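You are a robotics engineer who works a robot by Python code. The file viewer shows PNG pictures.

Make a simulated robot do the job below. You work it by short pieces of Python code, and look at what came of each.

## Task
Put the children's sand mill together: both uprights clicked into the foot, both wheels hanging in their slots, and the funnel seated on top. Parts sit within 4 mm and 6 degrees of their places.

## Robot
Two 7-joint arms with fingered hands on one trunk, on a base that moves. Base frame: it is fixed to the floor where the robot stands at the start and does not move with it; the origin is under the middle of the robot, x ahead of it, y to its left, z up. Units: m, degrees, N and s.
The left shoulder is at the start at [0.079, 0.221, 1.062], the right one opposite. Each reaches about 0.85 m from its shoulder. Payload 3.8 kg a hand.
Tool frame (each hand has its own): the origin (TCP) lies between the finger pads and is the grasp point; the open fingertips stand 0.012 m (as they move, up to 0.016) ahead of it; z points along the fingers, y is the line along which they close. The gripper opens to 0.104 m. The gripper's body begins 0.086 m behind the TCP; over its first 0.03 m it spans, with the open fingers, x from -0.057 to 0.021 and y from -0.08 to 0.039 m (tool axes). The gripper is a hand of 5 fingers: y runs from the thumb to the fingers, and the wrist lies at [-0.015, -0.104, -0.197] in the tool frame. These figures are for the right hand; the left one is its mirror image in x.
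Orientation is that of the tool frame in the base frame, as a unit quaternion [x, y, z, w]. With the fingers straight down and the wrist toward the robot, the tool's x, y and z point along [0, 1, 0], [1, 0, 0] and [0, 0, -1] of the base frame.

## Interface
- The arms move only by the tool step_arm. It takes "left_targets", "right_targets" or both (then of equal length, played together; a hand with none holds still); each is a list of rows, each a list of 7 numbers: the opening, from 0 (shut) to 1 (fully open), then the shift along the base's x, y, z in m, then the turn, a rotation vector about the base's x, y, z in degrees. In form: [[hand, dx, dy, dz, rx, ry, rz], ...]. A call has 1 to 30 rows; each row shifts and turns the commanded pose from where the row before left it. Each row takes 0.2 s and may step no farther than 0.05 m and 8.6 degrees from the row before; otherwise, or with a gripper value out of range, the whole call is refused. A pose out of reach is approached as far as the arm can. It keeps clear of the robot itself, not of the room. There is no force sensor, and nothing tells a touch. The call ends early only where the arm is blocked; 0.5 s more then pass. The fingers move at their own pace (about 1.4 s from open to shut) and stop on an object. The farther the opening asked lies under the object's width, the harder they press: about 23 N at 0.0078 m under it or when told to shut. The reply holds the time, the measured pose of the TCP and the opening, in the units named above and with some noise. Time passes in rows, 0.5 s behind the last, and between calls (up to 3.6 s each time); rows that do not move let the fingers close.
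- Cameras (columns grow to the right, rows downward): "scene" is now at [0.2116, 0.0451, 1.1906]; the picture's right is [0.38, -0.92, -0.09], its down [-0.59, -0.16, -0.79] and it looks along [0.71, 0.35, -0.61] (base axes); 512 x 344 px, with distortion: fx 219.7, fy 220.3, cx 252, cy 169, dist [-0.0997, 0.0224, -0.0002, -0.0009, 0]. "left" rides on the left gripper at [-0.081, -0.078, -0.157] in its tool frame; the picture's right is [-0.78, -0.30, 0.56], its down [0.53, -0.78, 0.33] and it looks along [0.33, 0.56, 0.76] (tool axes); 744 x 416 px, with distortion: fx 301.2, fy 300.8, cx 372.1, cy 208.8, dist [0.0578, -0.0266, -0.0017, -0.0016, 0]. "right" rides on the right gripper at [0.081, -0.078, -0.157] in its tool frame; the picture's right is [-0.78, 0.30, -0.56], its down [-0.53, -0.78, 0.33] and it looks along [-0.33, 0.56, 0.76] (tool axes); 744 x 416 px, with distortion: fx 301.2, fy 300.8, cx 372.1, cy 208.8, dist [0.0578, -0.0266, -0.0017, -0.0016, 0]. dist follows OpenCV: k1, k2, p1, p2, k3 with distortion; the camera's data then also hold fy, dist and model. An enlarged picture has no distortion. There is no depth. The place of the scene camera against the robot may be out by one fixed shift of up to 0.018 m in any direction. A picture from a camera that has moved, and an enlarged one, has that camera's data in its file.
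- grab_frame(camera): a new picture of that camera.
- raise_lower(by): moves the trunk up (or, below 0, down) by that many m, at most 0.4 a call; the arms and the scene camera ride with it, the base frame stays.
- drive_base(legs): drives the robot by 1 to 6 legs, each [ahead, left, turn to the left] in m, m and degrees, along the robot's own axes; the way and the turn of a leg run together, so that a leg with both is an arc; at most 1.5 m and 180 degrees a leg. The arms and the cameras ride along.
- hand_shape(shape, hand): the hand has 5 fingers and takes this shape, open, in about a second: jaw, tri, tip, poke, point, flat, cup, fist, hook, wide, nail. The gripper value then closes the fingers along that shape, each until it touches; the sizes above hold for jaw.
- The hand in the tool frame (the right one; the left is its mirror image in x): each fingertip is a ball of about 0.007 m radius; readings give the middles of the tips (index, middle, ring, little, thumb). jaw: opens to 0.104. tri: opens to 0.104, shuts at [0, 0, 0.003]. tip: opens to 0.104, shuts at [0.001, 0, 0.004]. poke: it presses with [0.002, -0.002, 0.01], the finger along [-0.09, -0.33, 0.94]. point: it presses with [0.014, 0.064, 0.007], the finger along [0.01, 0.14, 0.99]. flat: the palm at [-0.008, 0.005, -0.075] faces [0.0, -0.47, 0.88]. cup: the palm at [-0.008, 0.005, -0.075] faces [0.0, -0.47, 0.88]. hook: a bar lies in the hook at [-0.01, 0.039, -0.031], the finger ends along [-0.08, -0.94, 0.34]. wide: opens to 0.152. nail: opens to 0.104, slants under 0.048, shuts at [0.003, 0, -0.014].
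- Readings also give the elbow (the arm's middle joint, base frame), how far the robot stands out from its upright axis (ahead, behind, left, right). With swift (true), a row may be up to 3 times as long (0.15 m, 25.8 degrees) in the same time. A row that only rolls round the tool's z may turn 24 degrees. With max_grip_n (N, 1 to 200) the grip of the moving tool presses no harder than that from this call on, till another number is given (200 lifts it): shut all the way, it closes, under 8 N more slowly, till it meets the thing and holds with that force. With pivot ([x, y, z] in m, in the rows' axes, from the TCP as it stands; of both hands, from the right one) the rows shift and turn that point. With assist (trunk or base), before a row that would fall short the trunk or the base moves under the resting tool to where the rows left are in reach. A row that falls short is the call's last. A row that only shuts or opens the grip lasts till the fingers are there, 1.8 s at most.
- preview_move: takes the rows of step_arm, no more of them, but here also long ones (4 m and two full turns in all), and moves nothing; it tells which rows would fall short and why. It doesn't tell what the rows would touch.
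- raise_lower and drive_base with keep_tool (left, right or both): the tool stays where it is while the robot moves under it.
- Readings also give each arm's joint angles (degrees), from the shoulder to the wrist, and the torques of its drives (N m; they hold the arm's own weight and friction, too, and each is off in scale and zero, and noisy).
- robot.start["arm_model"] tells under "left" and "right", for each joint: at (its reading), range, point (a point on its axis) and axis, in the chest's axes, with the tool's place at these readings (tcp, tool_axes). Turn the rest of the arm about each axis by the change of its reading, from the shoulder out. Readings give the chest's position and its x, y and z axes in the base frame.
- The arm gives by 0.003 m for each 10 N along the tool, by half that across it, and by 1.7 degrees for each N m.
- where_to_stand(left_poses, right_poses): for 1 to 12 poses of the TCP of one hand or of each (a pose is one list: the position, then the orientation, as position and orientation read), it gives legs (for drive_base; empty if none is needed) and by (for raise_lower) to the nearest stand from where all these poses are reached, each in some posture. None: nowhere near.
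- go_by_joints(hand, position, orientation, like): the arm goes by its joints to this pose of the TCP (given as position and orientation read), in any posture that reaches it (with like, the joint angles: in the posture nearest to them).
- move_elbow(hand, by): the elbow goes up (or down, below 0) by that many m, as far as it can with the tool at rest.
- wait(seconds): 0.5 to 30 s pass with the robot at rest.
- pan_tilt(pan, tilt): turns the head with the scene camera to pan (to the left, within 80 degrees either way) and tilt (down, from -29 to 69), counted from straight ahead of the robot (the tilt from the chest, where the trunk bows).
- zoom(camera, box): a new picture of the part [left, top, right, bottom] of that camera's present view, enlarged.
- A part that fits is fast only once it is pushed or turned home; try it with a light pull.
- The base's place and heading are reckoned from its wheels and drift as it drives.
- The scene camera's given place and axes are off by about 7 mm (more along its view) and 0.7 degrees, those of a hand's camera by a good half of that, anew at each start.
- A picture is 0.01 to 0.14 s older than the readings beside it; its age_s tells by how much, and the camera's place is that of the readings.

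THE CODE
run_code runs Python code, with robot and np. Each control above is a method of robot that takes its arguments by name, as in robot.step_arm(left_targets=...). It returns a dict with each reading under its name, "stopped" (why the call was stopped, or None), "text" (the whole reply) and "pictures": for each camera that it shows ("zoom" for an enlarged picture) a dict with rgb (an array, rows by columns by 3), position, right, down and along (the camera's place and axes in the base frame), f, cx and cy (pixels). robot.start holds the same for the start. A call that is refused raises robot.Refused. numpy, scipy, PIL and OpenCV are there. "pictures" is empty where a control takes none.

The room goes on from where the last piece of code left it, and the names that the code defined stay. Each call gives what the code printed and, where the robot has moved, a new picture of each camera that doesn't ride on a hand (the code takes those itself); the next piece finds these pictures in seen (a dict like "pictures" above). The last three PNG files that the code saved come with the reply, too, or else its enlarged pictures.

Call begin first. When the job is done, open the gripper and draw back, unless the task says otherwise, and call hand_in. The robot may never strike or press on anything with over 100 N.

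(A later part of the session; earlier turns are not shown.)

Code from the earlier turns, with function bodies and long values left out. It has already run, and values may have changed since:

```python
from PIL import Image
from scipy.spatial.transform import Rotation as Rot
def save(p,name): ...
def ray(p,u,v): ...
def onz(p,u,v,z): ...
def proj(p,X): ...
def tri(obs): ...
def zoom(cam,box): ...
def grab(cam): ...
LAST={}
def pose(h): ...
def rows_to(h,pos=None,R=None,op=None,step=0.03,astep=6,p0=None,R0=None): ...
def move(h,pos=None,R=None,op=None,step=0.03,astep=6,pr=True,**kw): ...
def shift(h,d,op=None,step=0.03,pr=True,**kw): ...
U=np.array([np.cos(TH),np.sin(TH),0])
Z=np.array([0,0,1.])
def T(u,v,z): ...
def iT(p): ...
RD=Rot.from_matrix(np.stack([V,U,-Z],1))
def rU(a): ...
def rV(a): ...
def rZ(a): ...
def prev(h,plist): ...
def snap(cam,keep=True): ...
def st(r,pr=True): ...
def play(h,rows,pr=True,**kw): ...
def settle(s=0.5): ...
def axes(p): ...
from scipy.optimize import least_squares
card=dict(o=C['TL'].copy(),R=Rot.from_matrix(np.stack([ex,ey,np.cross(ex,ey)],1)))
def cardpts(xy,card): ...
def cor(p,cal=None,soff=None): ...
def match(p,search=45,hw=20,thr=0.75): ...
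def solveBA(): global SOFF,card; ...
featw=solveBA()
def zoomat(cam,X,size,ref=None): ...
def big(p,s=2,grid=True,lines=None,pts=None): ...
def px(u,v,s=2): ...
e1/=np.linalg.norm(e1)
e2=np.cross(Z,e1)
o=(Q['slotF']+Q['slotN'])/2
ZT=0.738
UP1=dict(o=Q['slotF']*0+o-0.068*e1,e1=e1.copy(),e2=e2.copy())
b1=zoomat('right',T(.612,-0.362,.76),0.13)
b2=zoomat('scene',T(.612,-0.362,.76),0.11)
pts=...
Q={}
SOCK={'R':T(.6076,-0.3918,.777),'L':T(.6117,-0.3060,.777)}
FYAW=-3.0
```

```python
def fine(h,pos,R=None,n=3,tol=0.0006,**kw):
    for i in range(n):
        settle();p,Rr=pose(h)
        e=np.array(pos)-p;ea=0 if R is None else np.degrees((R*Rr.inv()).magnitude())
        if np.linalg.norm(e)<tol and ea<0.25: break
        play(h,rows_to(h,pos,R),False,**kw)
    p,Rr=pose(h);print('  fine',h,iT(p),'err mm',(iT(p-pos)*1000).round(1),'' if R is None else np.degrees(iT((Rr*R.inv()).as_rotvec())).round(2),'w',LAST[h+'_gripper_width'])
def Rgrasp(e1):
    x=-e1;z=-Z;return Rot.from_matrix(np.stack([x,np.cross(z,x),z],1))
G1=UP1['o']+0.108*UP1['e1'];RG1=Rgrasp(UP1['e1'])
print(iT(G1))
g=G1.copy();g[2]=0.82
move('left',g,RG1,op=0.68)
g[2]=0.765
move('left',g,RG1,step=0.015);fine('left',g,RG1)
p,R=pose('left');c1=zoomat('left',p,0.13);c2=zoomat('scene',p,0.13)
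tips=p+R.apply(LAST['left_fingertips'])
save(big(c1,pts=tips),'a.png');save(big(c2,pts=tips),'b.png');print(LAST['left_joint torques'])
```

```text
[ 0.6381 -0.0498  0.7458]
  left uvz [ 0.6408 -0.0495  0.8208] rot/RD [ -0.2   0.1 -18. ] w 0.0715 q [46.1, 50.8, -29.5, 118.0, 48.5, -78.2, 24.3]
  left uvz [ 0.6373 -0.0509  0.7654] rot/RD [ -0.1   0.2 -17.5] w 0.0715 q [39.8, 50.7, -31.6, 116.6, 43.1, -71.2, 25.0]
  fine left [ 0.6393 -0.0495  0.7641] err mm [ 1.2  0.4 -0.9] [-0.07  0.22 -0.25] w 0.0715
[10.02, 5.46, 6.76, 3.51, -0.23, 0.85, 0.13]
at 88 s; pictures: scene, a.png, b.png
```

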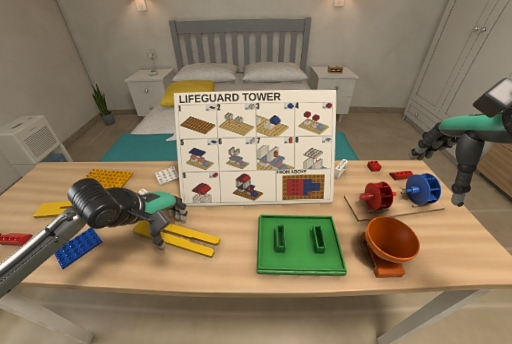

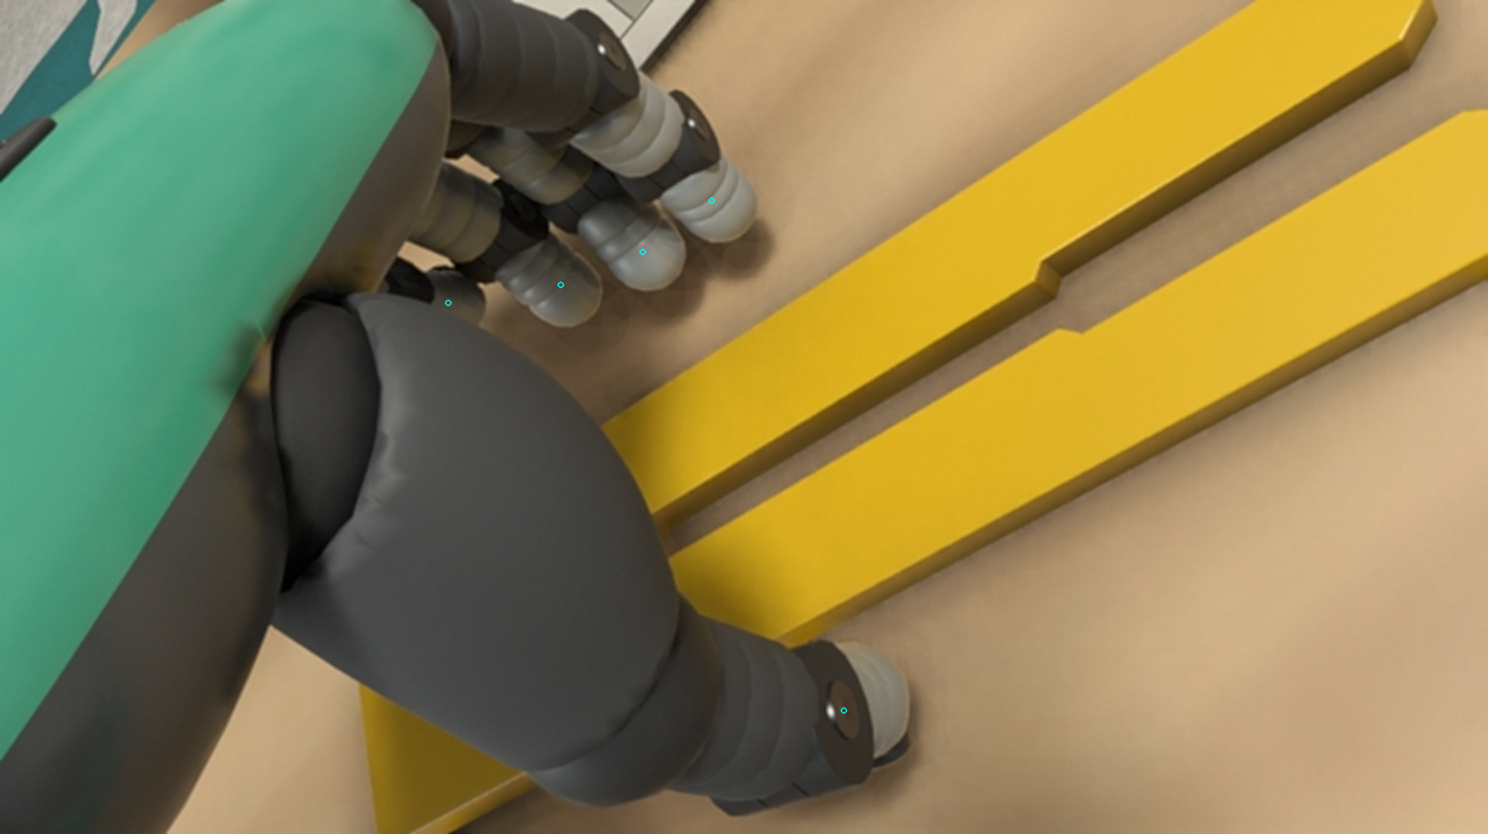

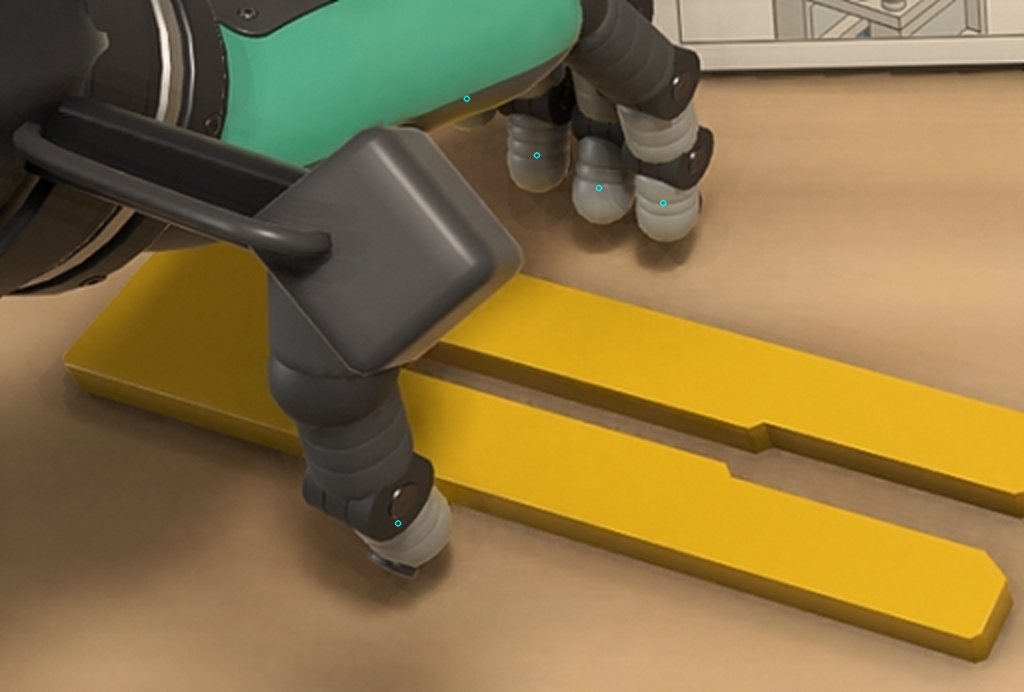

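```python
AM=robot.start['arm_model']
def fk(h,q,rd=None):
    rd=rd or LAST;m=AM[h];pts=np.array(m['point'],float);ax=np.array(m['axis'],float);ax/=np.linalg.norm(ax,axis=1)[:,None]
    tcp=np.array(m['tcp'],float);Rt=np.array(m['tool_axes'],float).T
    for j in range(7):
        Rj=Rot.from_rotvec(ax[j]*np.radians(q[j]-m['at'][j])).as_matrix()
        pts[j+1:]=pts[j]+(pts[j+1:]-pts[j])@Rj.T;ax[j+1:]=ax[j+1:]@Rj.T;tcp=pts[j]+Rj@(tcp-pts[j]);Rt=Rj@Rt
    Cx=np.array(rd['chest axes'],float).T;c=np.array(rd['chest position'])
    return c+Cx@tcp,Cx@Rt,c+pts@Cx.T,ax@Cx.T
def jac(h,rd=None):
    rd=rd or LAST;t,_,P,A=fk(h,rd[h+'_joint angles'],rd)
    return np.vstack([np.cross(A,t-P).T,A.T])
def tq(h,n=2):
    a=[]
    for i in range(n): settle();a.append(LAST[h+'_joint torques'])
    return np.mean(a,0)
def force(h,t,t0):
    J=jac(h)[:3];w=np.array([1,1,1,1,3,3,3.])
    return -iT(np.linalg.lstsq(J.T*w[:,None],(np.array(t)-t0)*w,rcond=None)[0])
print(fk('left',LAST['left_joint angles'])[0],LAST['left_position'])
for i in range(5):
    settle();print(iT(pose('left')[0]),LAST['left_joint torques'],LAST['chest position'])
shift('left',[0,0,-0.006],pr=False);t0=tq('left')
print(iT(pose('left')[0]),t0)
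for i in range(5):
    shift('left',[0,0,-0.0015],pr=False);t=tq('left')
    print(iT(pose('left')[0]),t,force('left',t,t0).round(1),np.round(np.array(LAST['left_fingertips'])[[0,1,4],2]*1000,1))
```

```text
[0.5368 0.3525 0.7657] [0.5367, 0.3509, 0.7641]
[ 0.6393 -0.0497  0.7641] [9.23, 5.87, 6.98, 3.88, -0.33, 0.82, 0.17] [0.2616, -0.1093, 1.0709]
[ 0.6392 -0.0496  0.7641] [9.78, 5.92, 6.96, 3.85, -0.29, 0.76, 0.19] [0.2616, -0.1093, 1.0709]
[ 0.6393 -0.0497  0.7641] [9.7, 5.75, 6.95, 3.77, -0.3, 0.76, 0.17] [0.2616, -0.1093, 1.0709]
[ 0.6393 -0.0497  0.7641] [9.69, 5.97, 6.83, 3.8, -0.29, 0.77, 0.17] [0.2616, -0.1093, 1.0709]
[ 0.6392 -0.0496  0.7641] [9.79, 5.73, 6.86, 3.67, -0.33, 0.78, 0.18] [0.2616, -0.1093, 1.0709]
[ 0.6394 -0.0495  0.7593] [ 9.595  6.08   6.835  3.78  -0.3    0.795  0.175]
[ 0.639  -0.0483  0.7566] [ 9.65  5.64  6.87  3.85 -0.32  0.82  0.18] [-0.3  0.3  0.1] [3.5 3.9 3.3]
[ 0.6402 -0.0503  0.7553] [ 9.59   5.9    6.9    3.98  -0.305  0.79   0.185] [ 0.2  0.1 -0.2] [3.5 3.9 3.3]
[ 0.6399 -0.049   0.7543] [ 9.565  5.985  6.835  3.9   -0.32   0.785  0.175] [ 0.1  0.  -0.1] [3.5 3.9 3.3]
[ 0.6388 -0.0491  0.7512] [ 9.365  5.81   6.765  3.705 -0.26   0.735  0.175] [0.1 0.2 0.4] [3.5 3.3 3.3]
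[ 0.639  -0.0486  0.7512] [ 8.115  6.845  6.115  3.045 -0.375  0.355  0.15 ] [ 0.5 -1.2  2.4] [3.5 3.6 3.3]
at 100 s; pictures: scene
```

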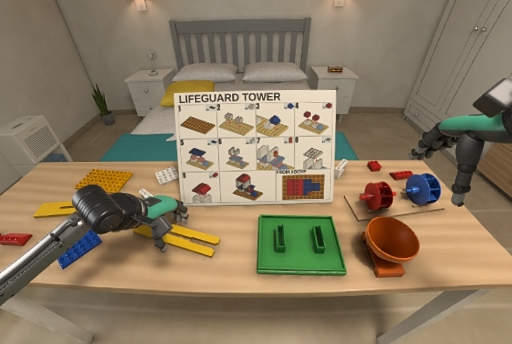

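```python
shift('left',[0,0,0.0003],op=0.56,pr=False)
shift('left',[0,0,0],op=0.0,pr=False,max_grip_n=25);t=tq('left')
print(LAST['left_gripper_width'],force('left',t,t0).round(1),np.round(np.array(LAST['left_fingertips'])*1000,1).tolist())
shift('left',[0,0,0.03],step=0.006);t=tq('left')
print(LAST['left_gripper_width'],force('left',t,t0).round(1),np.round(np.array(LAST['left_fingertips'])*1000,1).tolist())
p,R=pose('left');c1=zoomat('left',p,0.16);c2=zoomat('scene',p,0.18)
save(big(c1),'a.png');save(big(c2),'b.png')
```

```text
0.04 [0.6 0.3 1.5] [[-6.3, 28.2, 3.9], [10.6, 27.8, 4.5], [26.8, 27.5, 0.4], [43.4, 23.5, -11.5], [-0.4, -31.0, 2.8]]
  left uvz [ 0.6399 -0.0485  0.7814] rot/RD [ -0.2   0.1 -18. ] w 0.04 q [41.3, 50.9, -30.6, 116.9, 45.1, -72.9, 24.1]
0.04 [-0.5  0.3 -0.1] [[-6.3, 28.2, 3.9], [10.6, 27.8, 4.5], [26.8, 27.5, 0.4], [43.4, 23.5, -11.5], [0.1, -31.1, 3.2]]
at 106 s; pictures: scene, a.png, b.png
```

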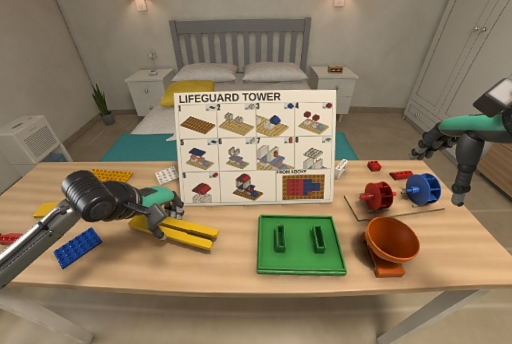

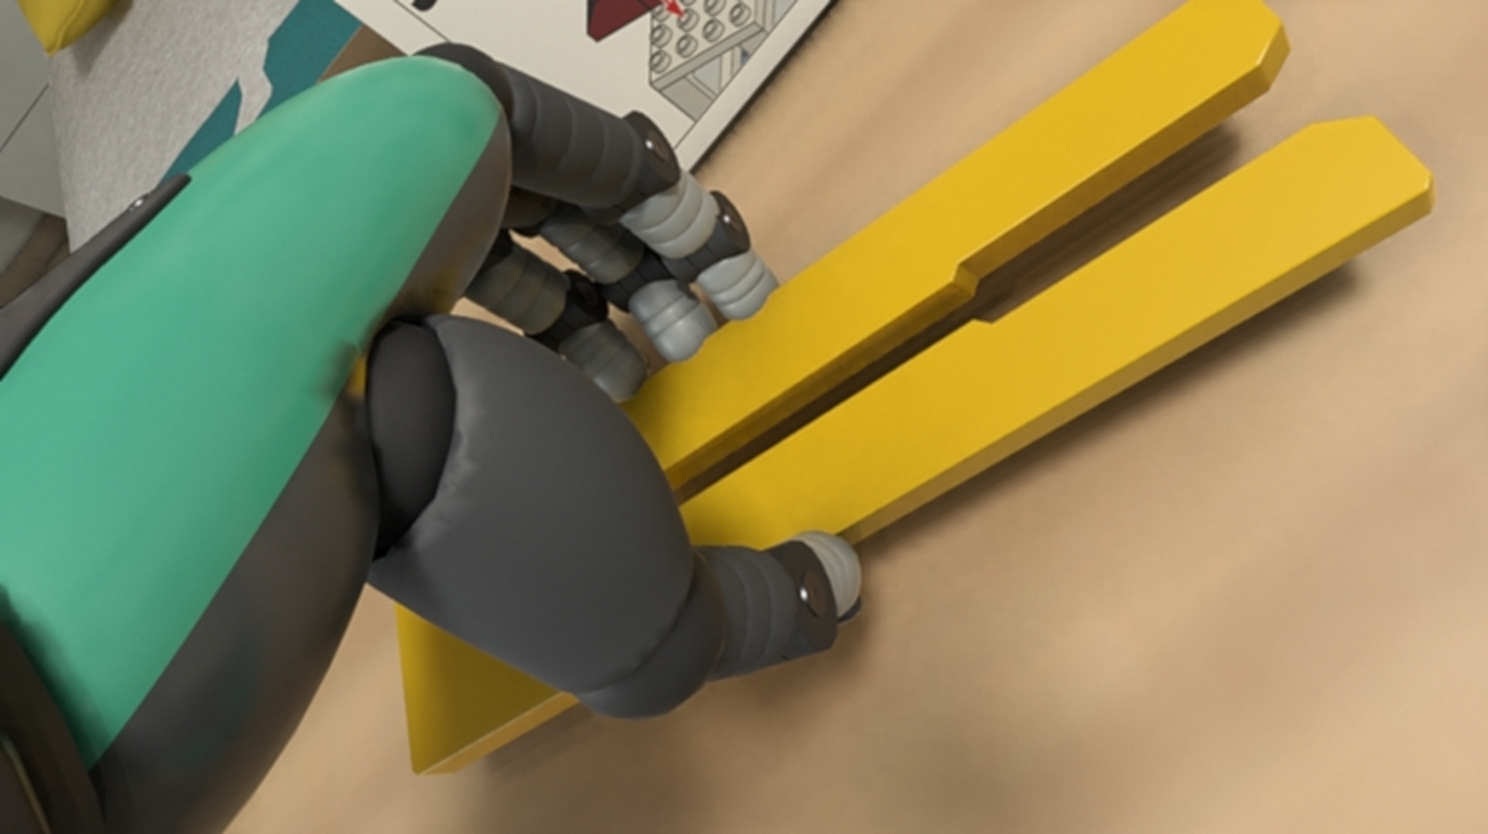

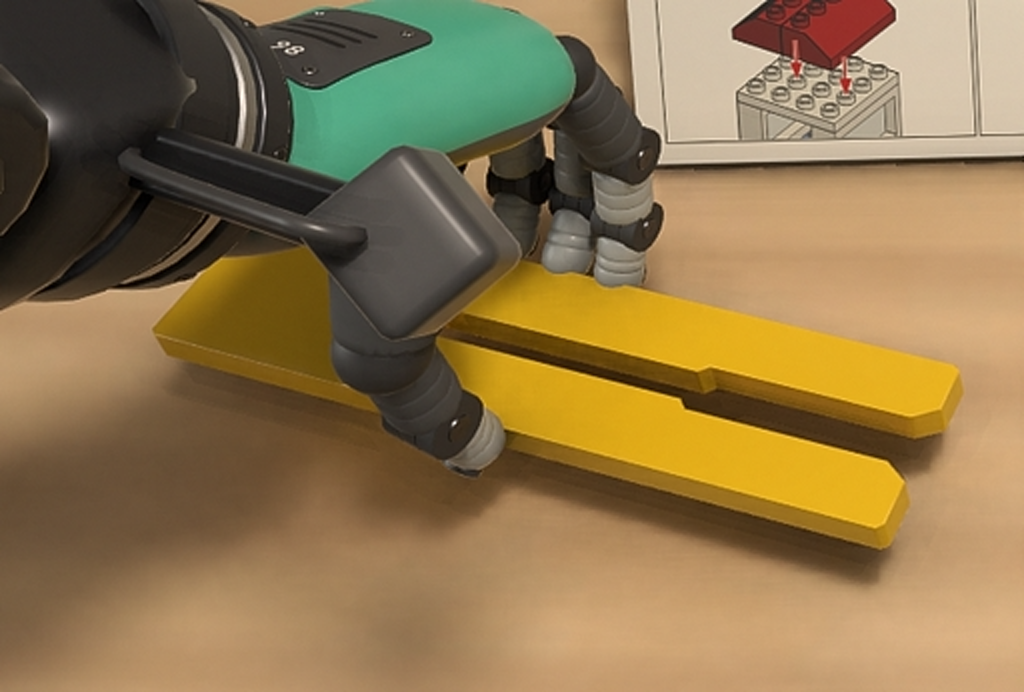

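```python
RI=rZ(FYAW)*rU(-90)*RD
prev('left',[(T(.62,-0.08,.92),RG1),(T(.61,-0.22,.93),RI),(SOCK['R']+Z*0.12,RI),(SOCK['R']+Z*0.08,RI)])
move('left',T(.62,-0.08,.92),RG1,step=0.02)
move('left',T(.61,-0.22,.93),RI,step=0.02,astep=4);settle(1)
p,R=pose('left');c1=zoomat('left',p,0.2);c2=zoomat('scene',p,0.24)
save(big(c1),'a.png');save(big(c2),'b.png');print(LAST['left_elbow'],iT(LAST['left_elbow']))
```

```text
every row is in reach
  left uvz [ 0.619  -0.0821  0.9187] rot/RD [ -0.1   0.1 -17.4] w 0.024 q [59.6, 45.0, -28.5, 122.9, 53.0, -95.9, 30.6]
  left uvz [ 0.6105 -0.2197  0.9314] rot/RD [-90.    2.1  -2.4] w 0.0 q [17.2, 16.8, -6.6, 119.0, 79.7, -47.8, 40.4]
[0.1453, 0.1824, 0.7822] [0.2264 0.0559 0.7822]
at 114 s; pictures: scene, a.png, b.png
```

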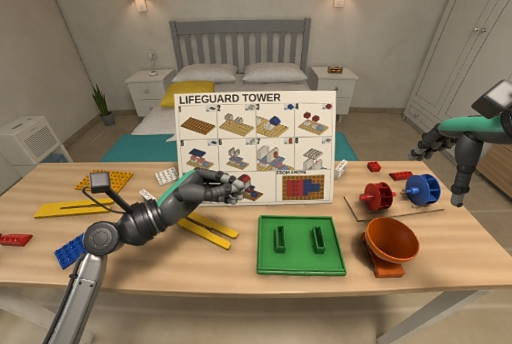

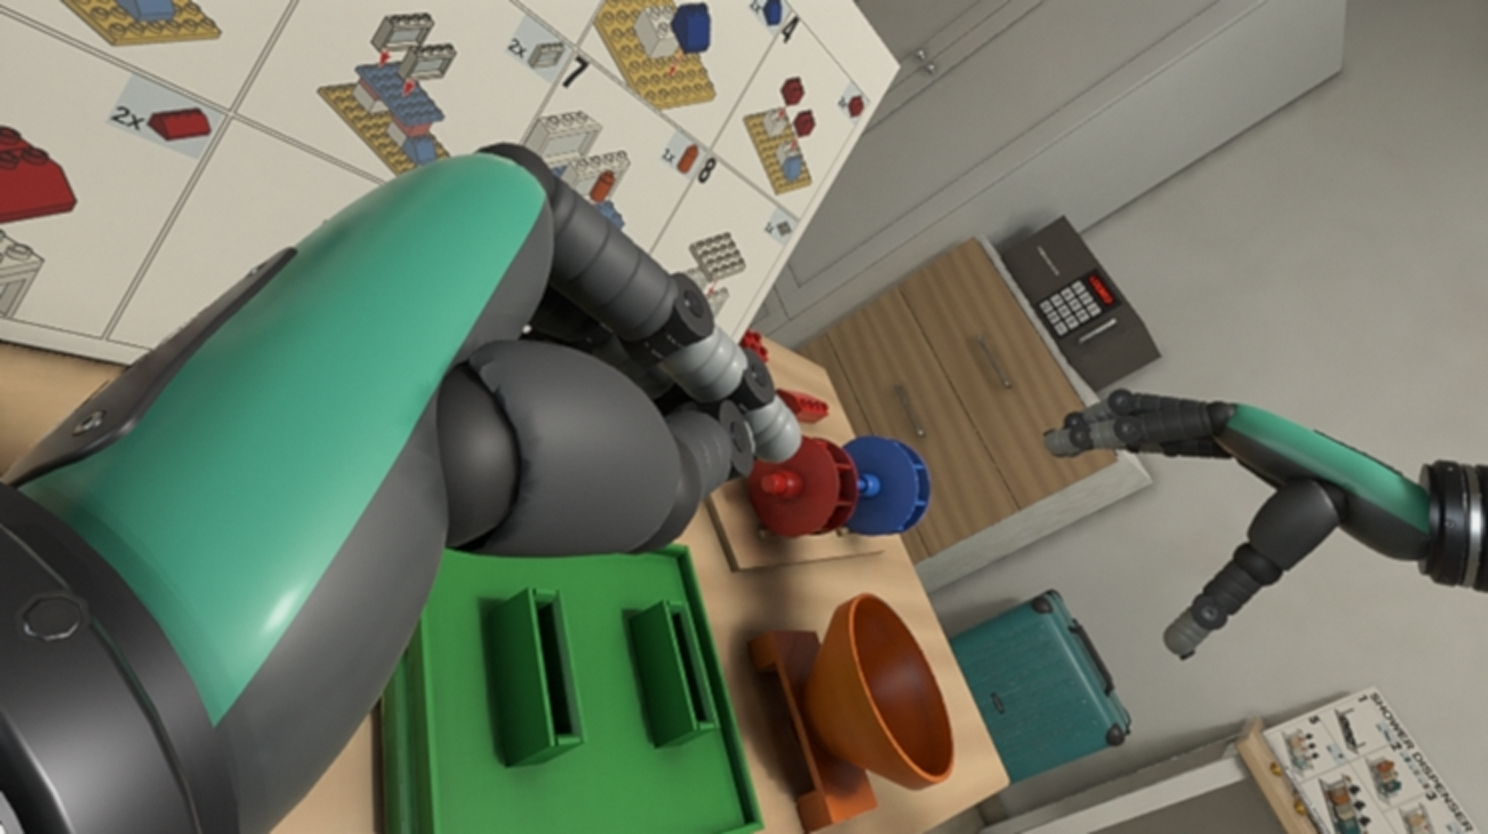

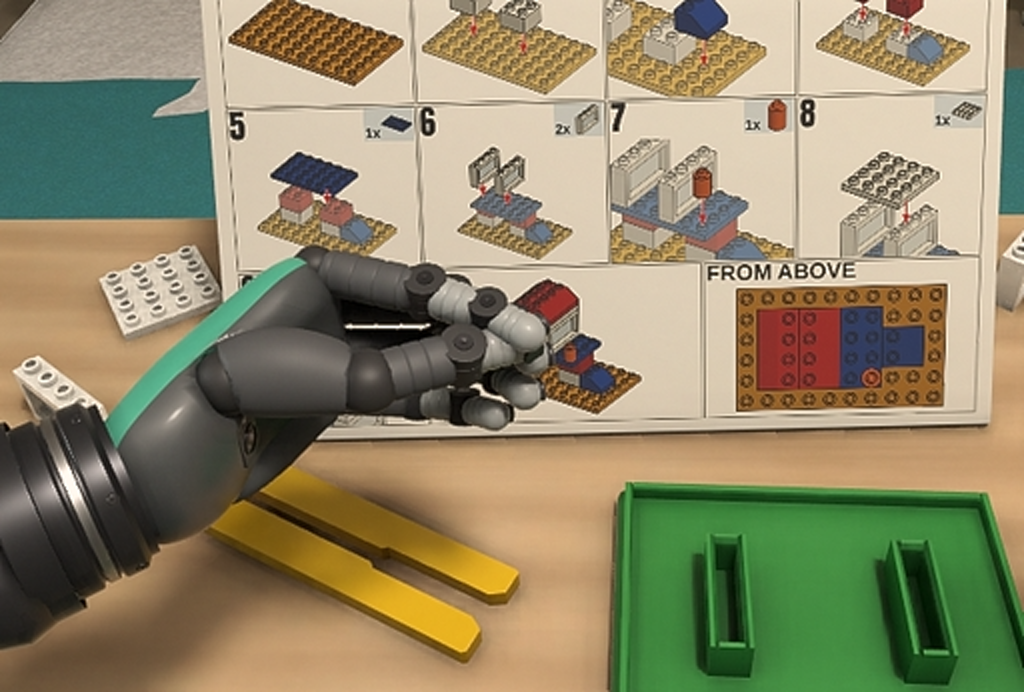

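```python
move('left',T(.60,0.02,.90),rZ(-25)*RD,op=1.0);settle(1)
a1=zoomat('left',T(.62,-0.08,.74),0.2)
a2=zoomat('scene',T(.60,-0.08,.74),0.22)
save(big(a1),'a.png');save(big(a2),'b.png')
```

```text
left uvz [0.5996 0.0222 0.8992] rot/RD [  0.2  -0.2 -24.9] w 0.0963 q [36.7, 61.4, -5.8, 123.1, 68.8, -83.0, 10.3]
at 121 s; pictures: scene, a.png, b.png
```

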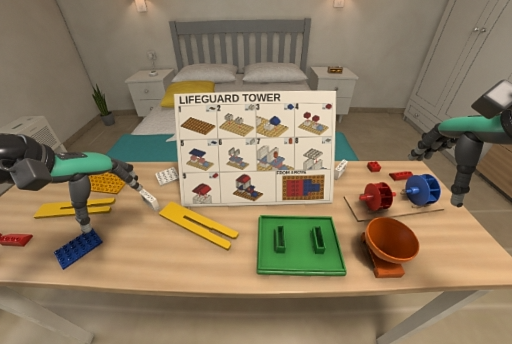

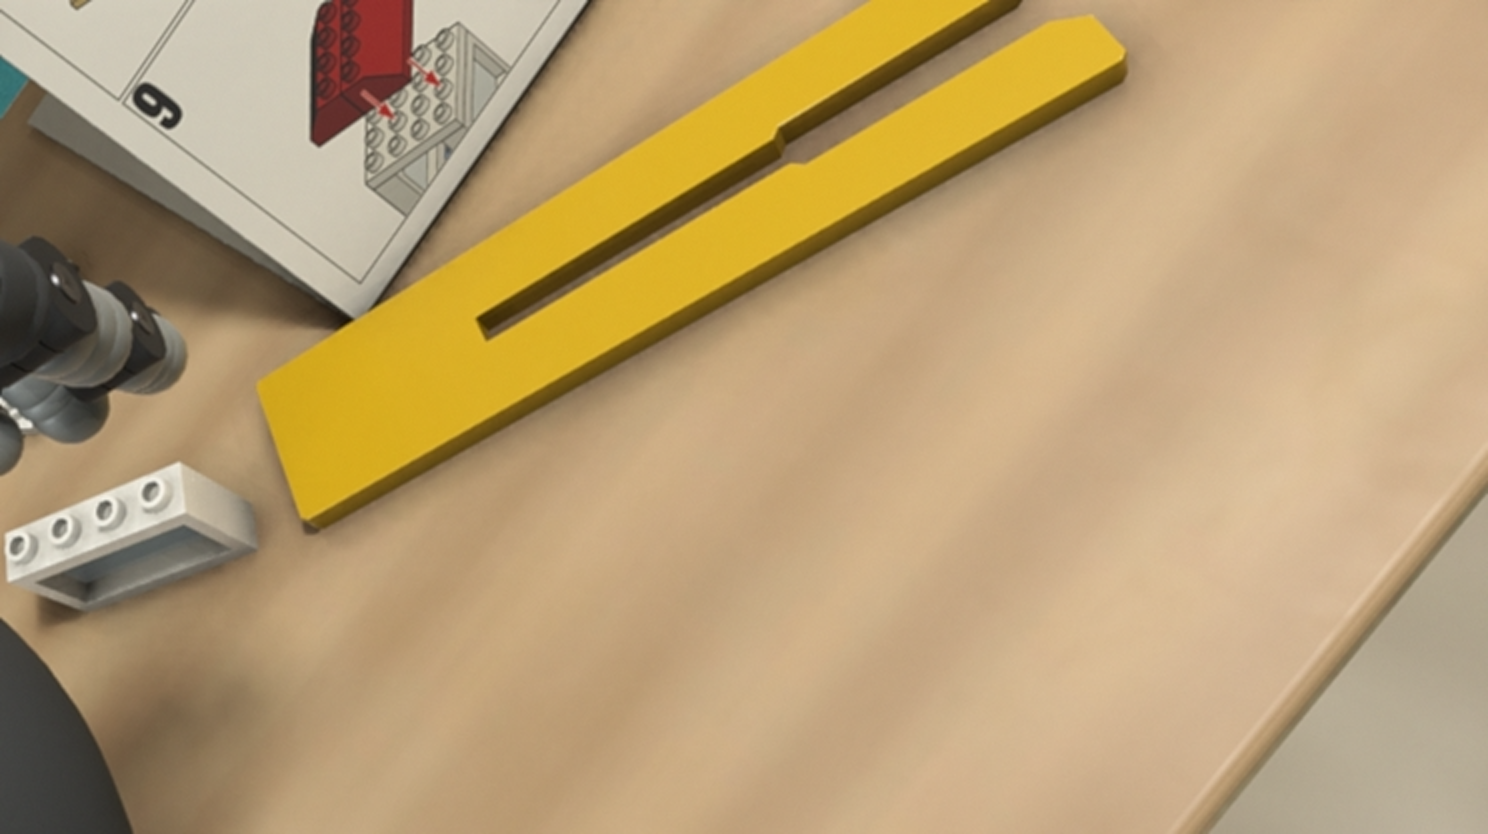

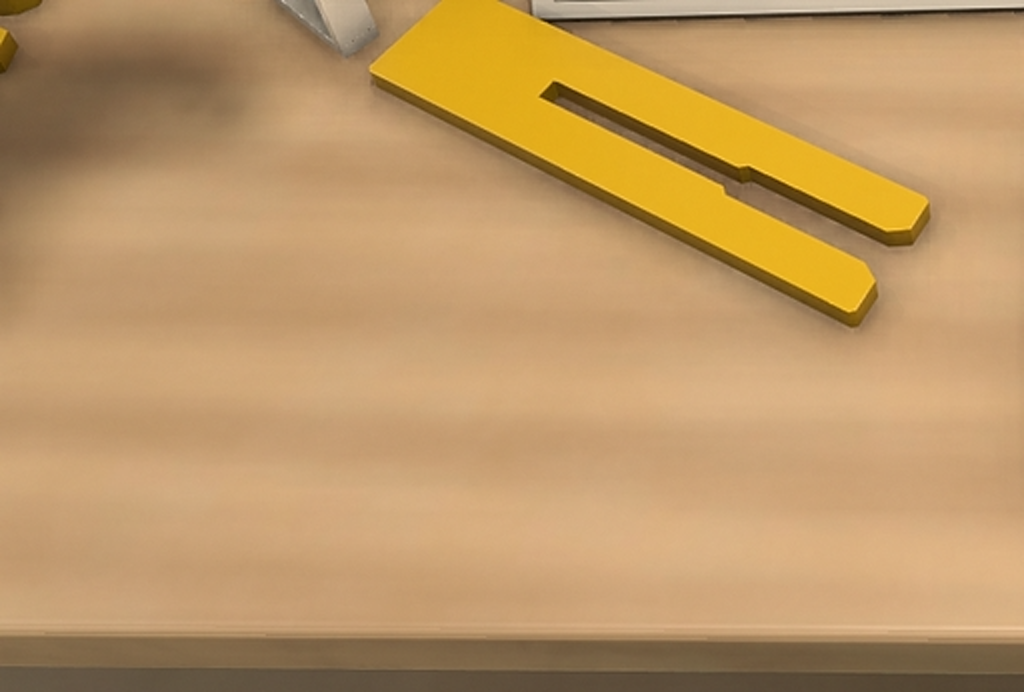

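```python
pts={'slotF':((477,318),(554,82)),'slotN':((486,339),(540,96)),'stepF1':((779,128),(748,166)),'stepN1':((807,164),(727,194)),'mouthN':((1047,20),(866,263)),'mouthN2':((1093,14),(876,281)),'baseN':((305,519),(370,71)),'topN':((1124,59),(853,313)),'topNb':((1122,80),(855,327))}
Q={}
for k,(a,b) in pts.items():
    X,e=tri([(a1,*px(*a)),(a2,*px(*b))]);Q[k]=X;print(k,iT(X),e)
for uv in[(0,628),(500,633),(1020,638),(0,637),(0,666),(1020,672)]: print(uv,iT(onz(a2,*px(*uv),ZT)))
for uv in[(1168,833),(1487,447),(1180,833),(1487,462)]: print(uv,iT(onz(a1,*px(*uv),ZT)))
ps=snap('scene',False);m=match(ps,search=14);print('card shift px',(proj(cor(ps),cardpts(featw[m[0]],card))-m[1]).mean(0))
def plate_from(slot,mouth):
    e1=mouth-slot;e1[2]=0;e1/=np.linalg.norm(e1);return dict(o=slot-0.068*e1,e1=e1,e2=np.cross(Z,e1))
zt=0.746
UP1=plate_from((onz(a2,*px(554,82),zt)+onz(a2,*px(540,96),zt))/2,(onz(a2,*px(886,231),zt)+onz(a2,*px(866,263),zt))/2)
print(iT(UP1['o']),iT(UP1['e1']))
```

```text
slotF [ 0.695  -0.0656  0.7497] [0.0003, 0.0003]
slotN [ 0.6886 -0.0619  0.7496] [0.0004, 0.0004]
stepF1 [ 0.6555 -0.1444  0.7502] [0.0001, 0.0001]
stepN1 [ 0.6438 -0.1386  0.7501] [0.0, 0.0]
mouthN [ 0.6165 -0.1896  0.7502] [0.0006, 0.0006]
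mouthN2 [ 0.6088 -0.1935  0.7511] [0.0002, 0.0002]
baseN [0.7031 0.0072 0.7478] [0.0004, 0.0004]
topN [ 0.5982 -0.1865  0.7491] [0.0, 0.0]
topNb [ 0.5987 -0.1864  0.7401] [0.0002, 0.0002]
(0, 628) [0.509  0.0517 0.738 ]
(500, 633) [ 0.5063 -0.0927  0.738 ]
(1020, 638) [ 0.5036 -0.2407  0.738 ]
(0, 637) [0.5066 0.0504 0.738 ]
(0, 666) [0.499  0.0464 0.738 ]
(1020, 672) [ 0.4949 -0.2407  0.738 ]
(1168, 833) [ 0.5089 -0.0486  0.738 ]
(1487, 447) [ 0.5071 -0.1399  0.738 ]
(1180, 833) [ 0.5075 -0.0498  0.738 ]
(1487, 462) [ 0.5057 -0.1373  0.738 ]
card shift px [-0.0252 -0.0111]
[ 0.7266 -0.0024  0.746 ] [-0.4732 -0.881   0.    ]
at 123 s; pictures: none, as the robot has not moved
```

```python
import glob
fs=sorted(glob.glob('*.png'));print(fs[-40:])
zs_=[f for f in fs if 'zoom' in f]
for f in zs_[-6:]: print(f,Image.open(f).size,Image.open(f).info)
```

```text
['a.png', 'b.png', 'c.png']
at 123 s; pictures: none, as the robot has not moved
```

```python
PL={'slotF':(68,4.3),'slotN':(68,-4.3),'stepF0':(154.3,4.4),'stepF1':(157.1,6.9),'stepN0':(154.3,-4.4),'stepN1':(157.1,-6.9),'mouthF':(215.8,6.9),'mouthN':(215.8,-6.9),'mouthF2':(222.5,11.3),'mouthN2':(222.5,-11.3),'topN':(221,-25),'topF':(221,25),'topN2':(222.5,-23.3),'topF2':(222.5,23.3),'baseN':(1.5,-25),'baseF':(1.5,25),'baseN2':(0,-23.5),'baseF2':(0,23.5)}
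def plp(k,c=1):
    return np.array([*PL[k],5.*c])/1000
def fitpose(obs,o0,R0,prior=None):
    def res(x):
        R=Rot.from_rotvec(x[3:])*R0
        r=[(proj(p,o0+x[:3]+R.apply(X))[0]-np.array(uv)) for p,X,uv in obs]
        r=np.concatenate(r)
        return r if prior is None else np.r_[r,x*np.array(prior)]
    s=least_squares(res,np.zeros(6),x_scale=0.01)
    return o0+s.x[:3],Rot.from_rotvec(s.x[3:])*R0,s.fun.round(1)
p,R=pose('left');cc=zoomat('left',p,0.16)
ob={'stepF1':(957,264),'stepN1':(993,321),'stepN0':(973,320),'mouthF':(1255,62),'mouthF2':(1279,22),'mouthN':(1311,125),'mouthN2':(1371,116),'baseN':(419,771)}
R0=R*Rot.from_matrix(np.diag([-1,1,-1.]))
o,Rp,e=fitpose([(cc,plp(k),px(*v)) for k,v in ob.items()],p+R.apply([0.108,0,0.006]),R0)
print(e,R.inv().apply(o+Rp.apply([0.108,0,0])-p),(R0.inv()*Rp).as_rotvec(degrees=True))
save(np.zeros((8,8,3),np.uint8),'a.png')
```

```text
[ 0.5 -1.5 -0.7  0.7 -0.5 -0.3  1.   1.2 -0.  -0.2 -0.4 -0.9 -0.1  0.6  0.3  0.4] [-0.0019 -0.001   0.0096] [-0.4924 -1.0189  1.1701]
at 125 s; pictures: a.png
```

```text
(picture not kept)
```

```python
ZT=0.7395
g0=UP1['o']+0.165*UP1['e1'];g0[2]=0.752;RG=Rgrasp(UP1['e1'])
for vf in(-0.12,-0.05,0.05):
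    print(vf)
    prev('left',[(g0+Z*0.05,RG),(g0,RG),(g0-0.05*U,RG),(T(.48,vf,.752),rZ(-90)*RD),(T(.48,vf,.745),rZ(-90)*RD),(T(.48,vf,.80),rZ(-90)*RD),(T(.58,vf,.92),rZ(-20)*RD),(T(.61,-0.2,.97),RI),(SOCK['R']+Z*0.18,RI),(SOCK['R']+Z*0.13,RI)])
```

```text
-0.12
every row is in reach
-0.05
every row is in reach
0.05
every row is in reach
at 128 s; pictures: scene
```

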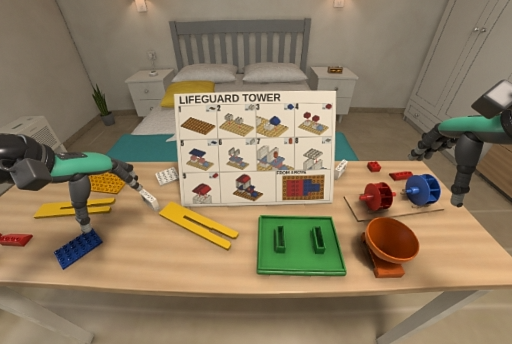

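```python
UP1=plate_from((Q['slotF']+Q['slotN'])/2,(Q['stepF1']+Q['stepN1'])/2)
g0=UP1['o']+0.160*UP1['e1'];g0[2]=0.80;RG=Rgrasp(UP1['e1'])
move('left',g0,RG,op=0.66)
g0[2]=0.758;move('left',g0,RG,step=0.012);t0=tq('left')
def touchdown(h,step=0.0015,fmax=1.2,nmax=8,d=-Z,t0=None):
    if t0 is None: t0=tq(h)
    for i in range(nmax):
        shift(h,d*step,pr=False);t=tq(h,1);F=force(h,t,t0)
        print('   ',iT(pose(h)[0]),F.round(1))
        if -F@iT(d)>fmax: return True
    return False
touchdown('left',nmax=6,t0=t0)
shift('left',[0,0,0.0007],op=0.56,pr=False)
shift('left',[0,0,0],op=0.0,pr=False,max_grip_n=6);t=tq('left')
print(LAST['left_gripper_width'],force('left',t,t0).round(1),np.round(np.array(LAST['left_fingertips'])*1000,1).tolist())
p,R=pose('left');c1=zoomat('left',p,0.12);c2=zoomat('scene',p,0.12)
save(big(c1),'a.png');save(big(c2),'b.png')
```

```text
left uvz [ 0.6487 -0.1456  0.8026] rot/RD [ -0.2   0.2 -28.4] w 0.0708 q [50.4, 35.2, -37.0, 112.5, 41.7, -80.5, 18.6]
  left uvz [ 0.646  -0.1456  0.7581] rot/RD [  0.1  -0.1 -28.7] w 0.0708 q [45.5, 36.0, -38.5, 110.8, 38.6, -74.1, 17.3]
    [ 0.6463 -0.1447  0.7559] [-0.1  0.2  0.1]
    [ 0.646  -0.1451  0.7549] [-0.2  0.4  0.2]
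    [ 0.6465 -0.1456  0.7532] [-0.1  0.2  0.2]
    [ 0.6461 -0.1453  0.7527] [ 0.6 -1.   2.8]
0.046 [ 0.2 -0.1  3.6] [[-6.7, 30.6, 4.3], [11.0, 31.2, 4.4], [28.1, 30.8, -0.1], [42.8, 27.9, -11.8], [-1.0, -30.0, 3.5]]
at 141 s; pictures: scene, a.png, b.png
```

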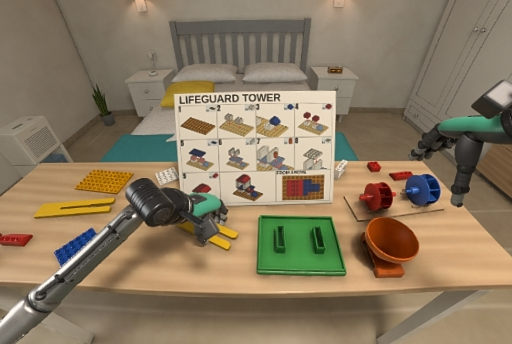

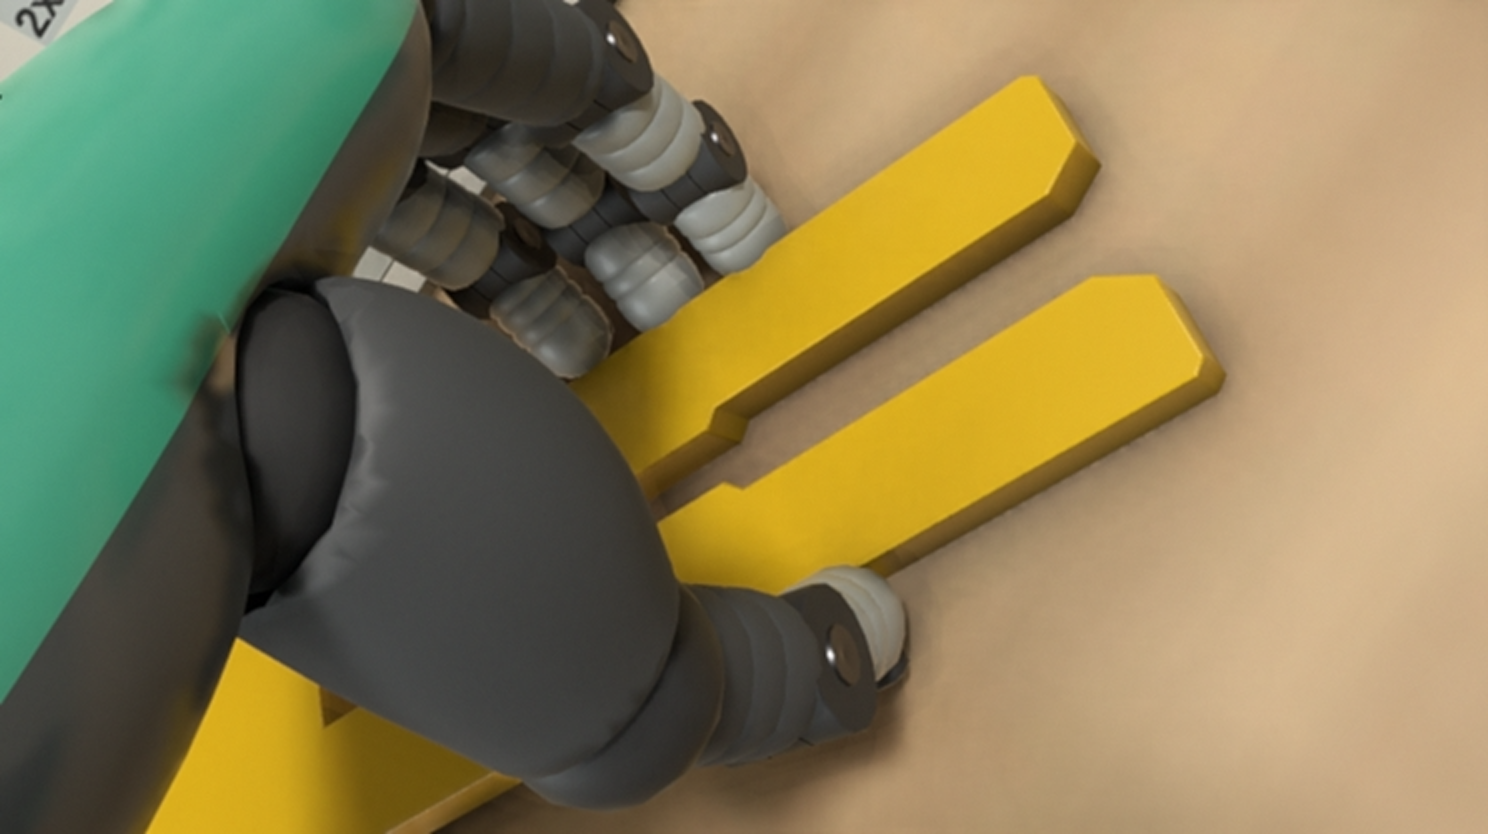

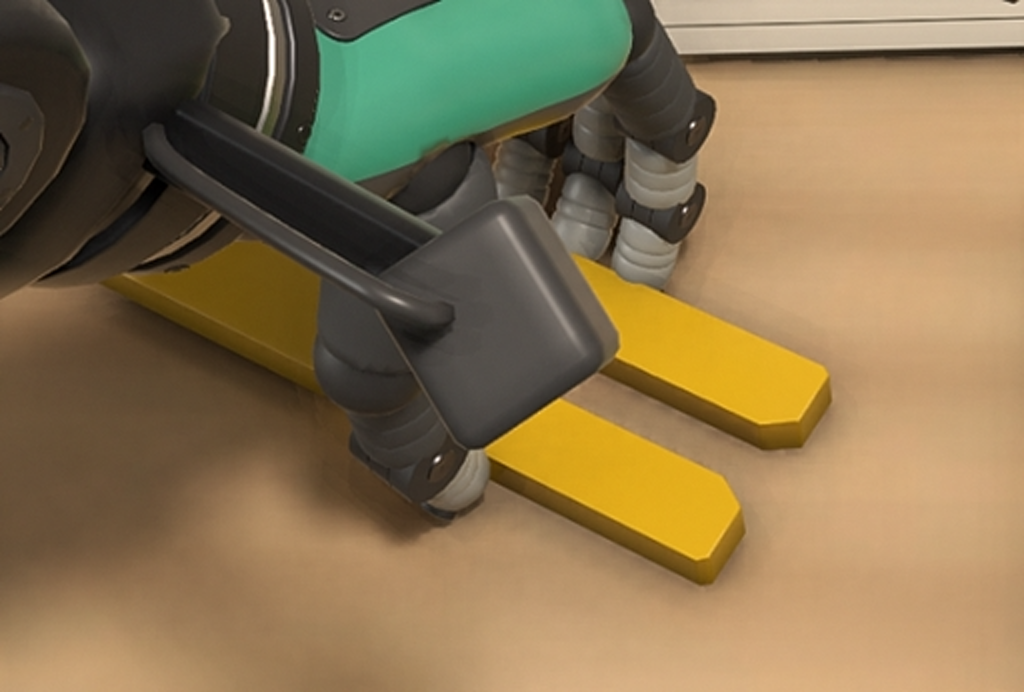

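```python
shift('left',[0,0,0.002],pr=False);t=tq('left');print(force('left',t,t0).round(1),pose('left')[0][2])
shift('left',-0.06*U,step=0.01)
zc_=pose('left')[0][2]
move('left',T(.535,-0.14,0.7545),rZ(-60)*RD,step=0.01,astep=3)
p,R=pose('left');c1=zoomat('left',p,0.16)
save(big(c1,1),'a.png')
```

```text
[-0.4  0.4  0.1] 0.7519
  left uvz [ 0.5869 -0.1435  0.7532] rot/RD [ -0.1  -0.3 -28.7] w 0.0448 q [37.2, 41.9, -37.4, 123.7, 35.6, -74.9, 23.2]
  left uvz [ 0.5342 -0.1399  0.7541] rot/RD [  0.4   0.1 -60.2] w 0.0448 q [36.0, 51.8, -36.0, 126.2, 61.8, -67.2, -9.4]
at 147 s; pictures: scene, a.png
```

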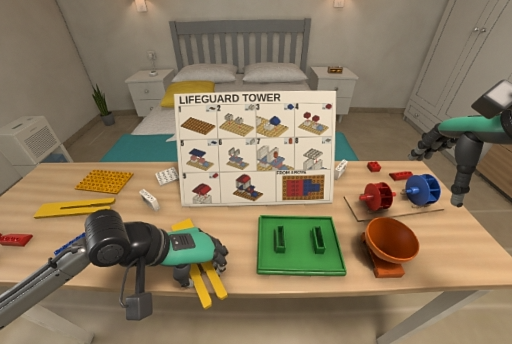

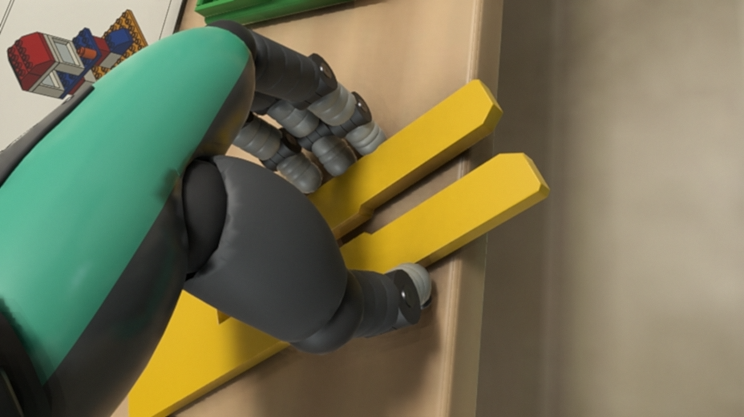

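```python
move('left',T(.475,-0.13,0.7535),rZ(-90)*RD,step=0.01,astep=3);settle()
p,R=pose('left');c1=zoomat('left',p,0.16);c2=zoomat('scene',p+0.03*U,0.2)
save(big(c1),'a.png');save(big(c2),'b.png')
```

```text
left uvz [ 0.4756 -0.1294  0.7524] rot/RD [ -0.3   0.1 -89.7] w 0.0454 q [35.3, 56.8, -35.8, 126.7, 83.0, -71.5, -41.0]
at 150 s; pictures: scene, a.png, b.png
```

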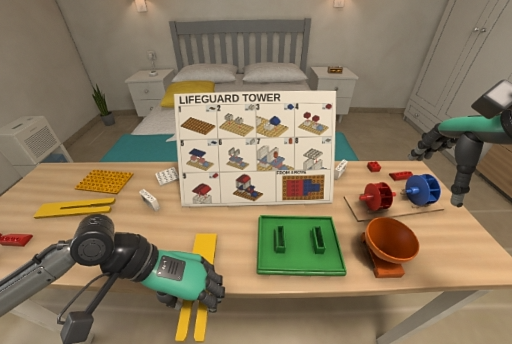

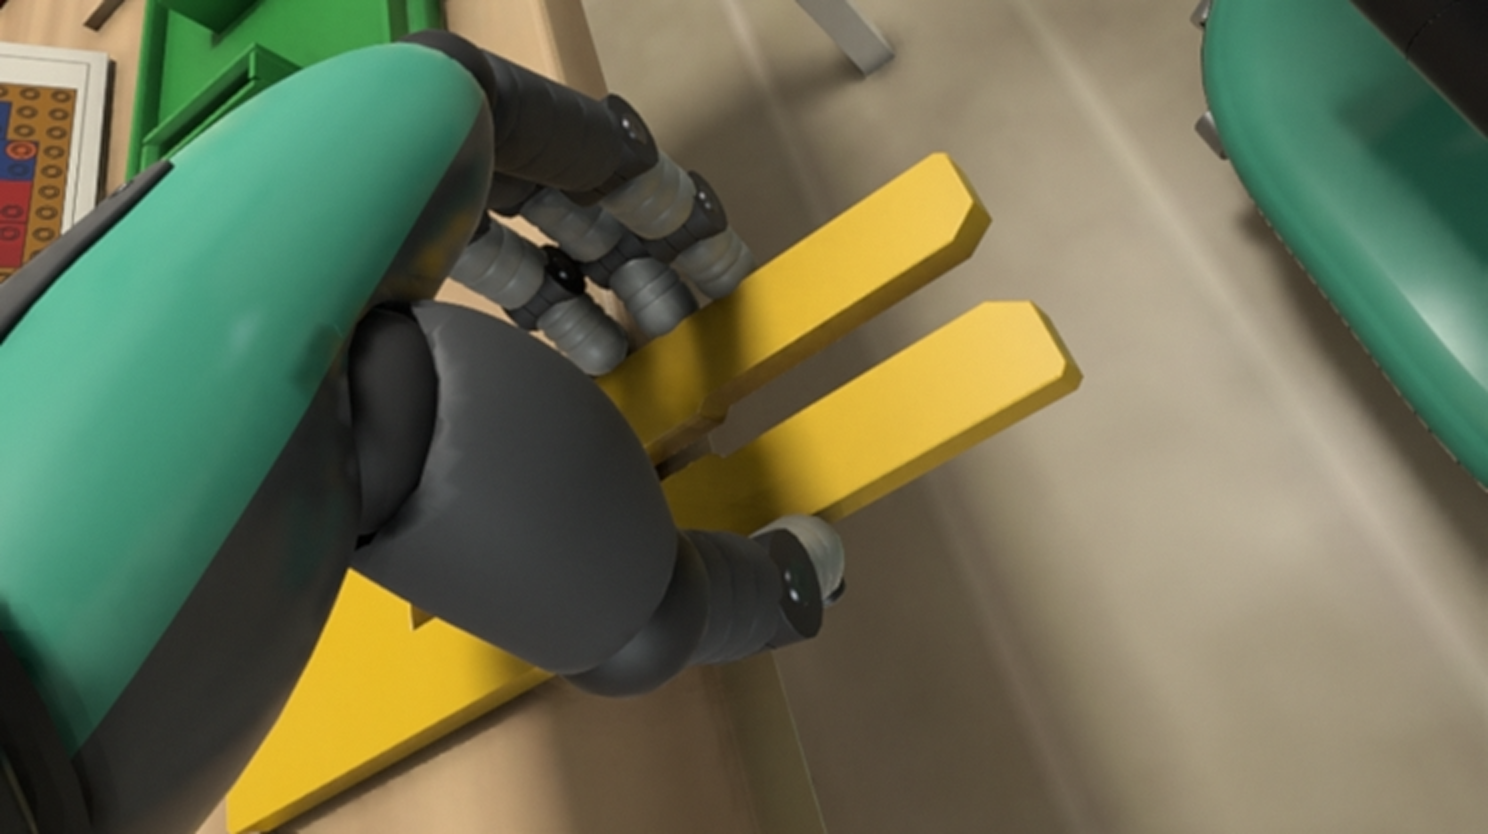

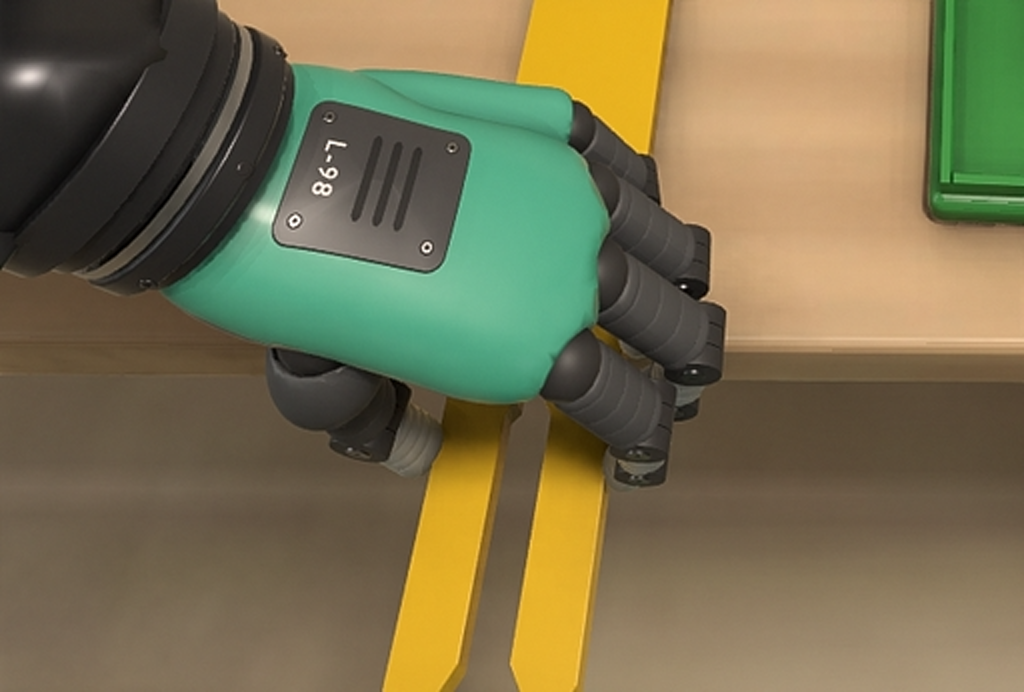

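```python
shift('left',[0,0,0],op=0.6,pr=False);t0=tq('left')
move('left',T(.473,-0.13,0.7462),rZ(-90)*RD,step=0.003);t=tq('left');print(force('left',t,t0).round(1))
p,R=pose('left');c1=zoomat('left',p,0.16)
save(big(c1),'a.png')
shift('left',[0,0,0],op=0.0,pr=False,max_grip_n=18);t=tq('left')
print(LAST['left_gripper_width'],force('left',t,t0).round(1),np.round(np.array(LAST['left_fingertips'])*1000,1).tolist())
p,R=pose('left');c2=zoomat('left',p,0.16)
save(big(c2),'b.png')
```

```text
left uvz [ 0.4721 -0.131   0.7468] rot/RD [ -0.2  -0.2 -90.3] w 0.062 q [34.1, 57.2, -36.2, 127.0, 82.4, -70.4, -42.0]
[0.  0.3 0.4]
0.0419 [0.  0.3 0.2] [[-5.2, 27.9, 4.4], [10.3, 27.7, 4.4], [28.0, 28.3, -0.3], [42.9, 24.0, -11.9], [-0.7, -30.9, 2.9]]
at 156 s; pictures: scene, a.png, b.png
```

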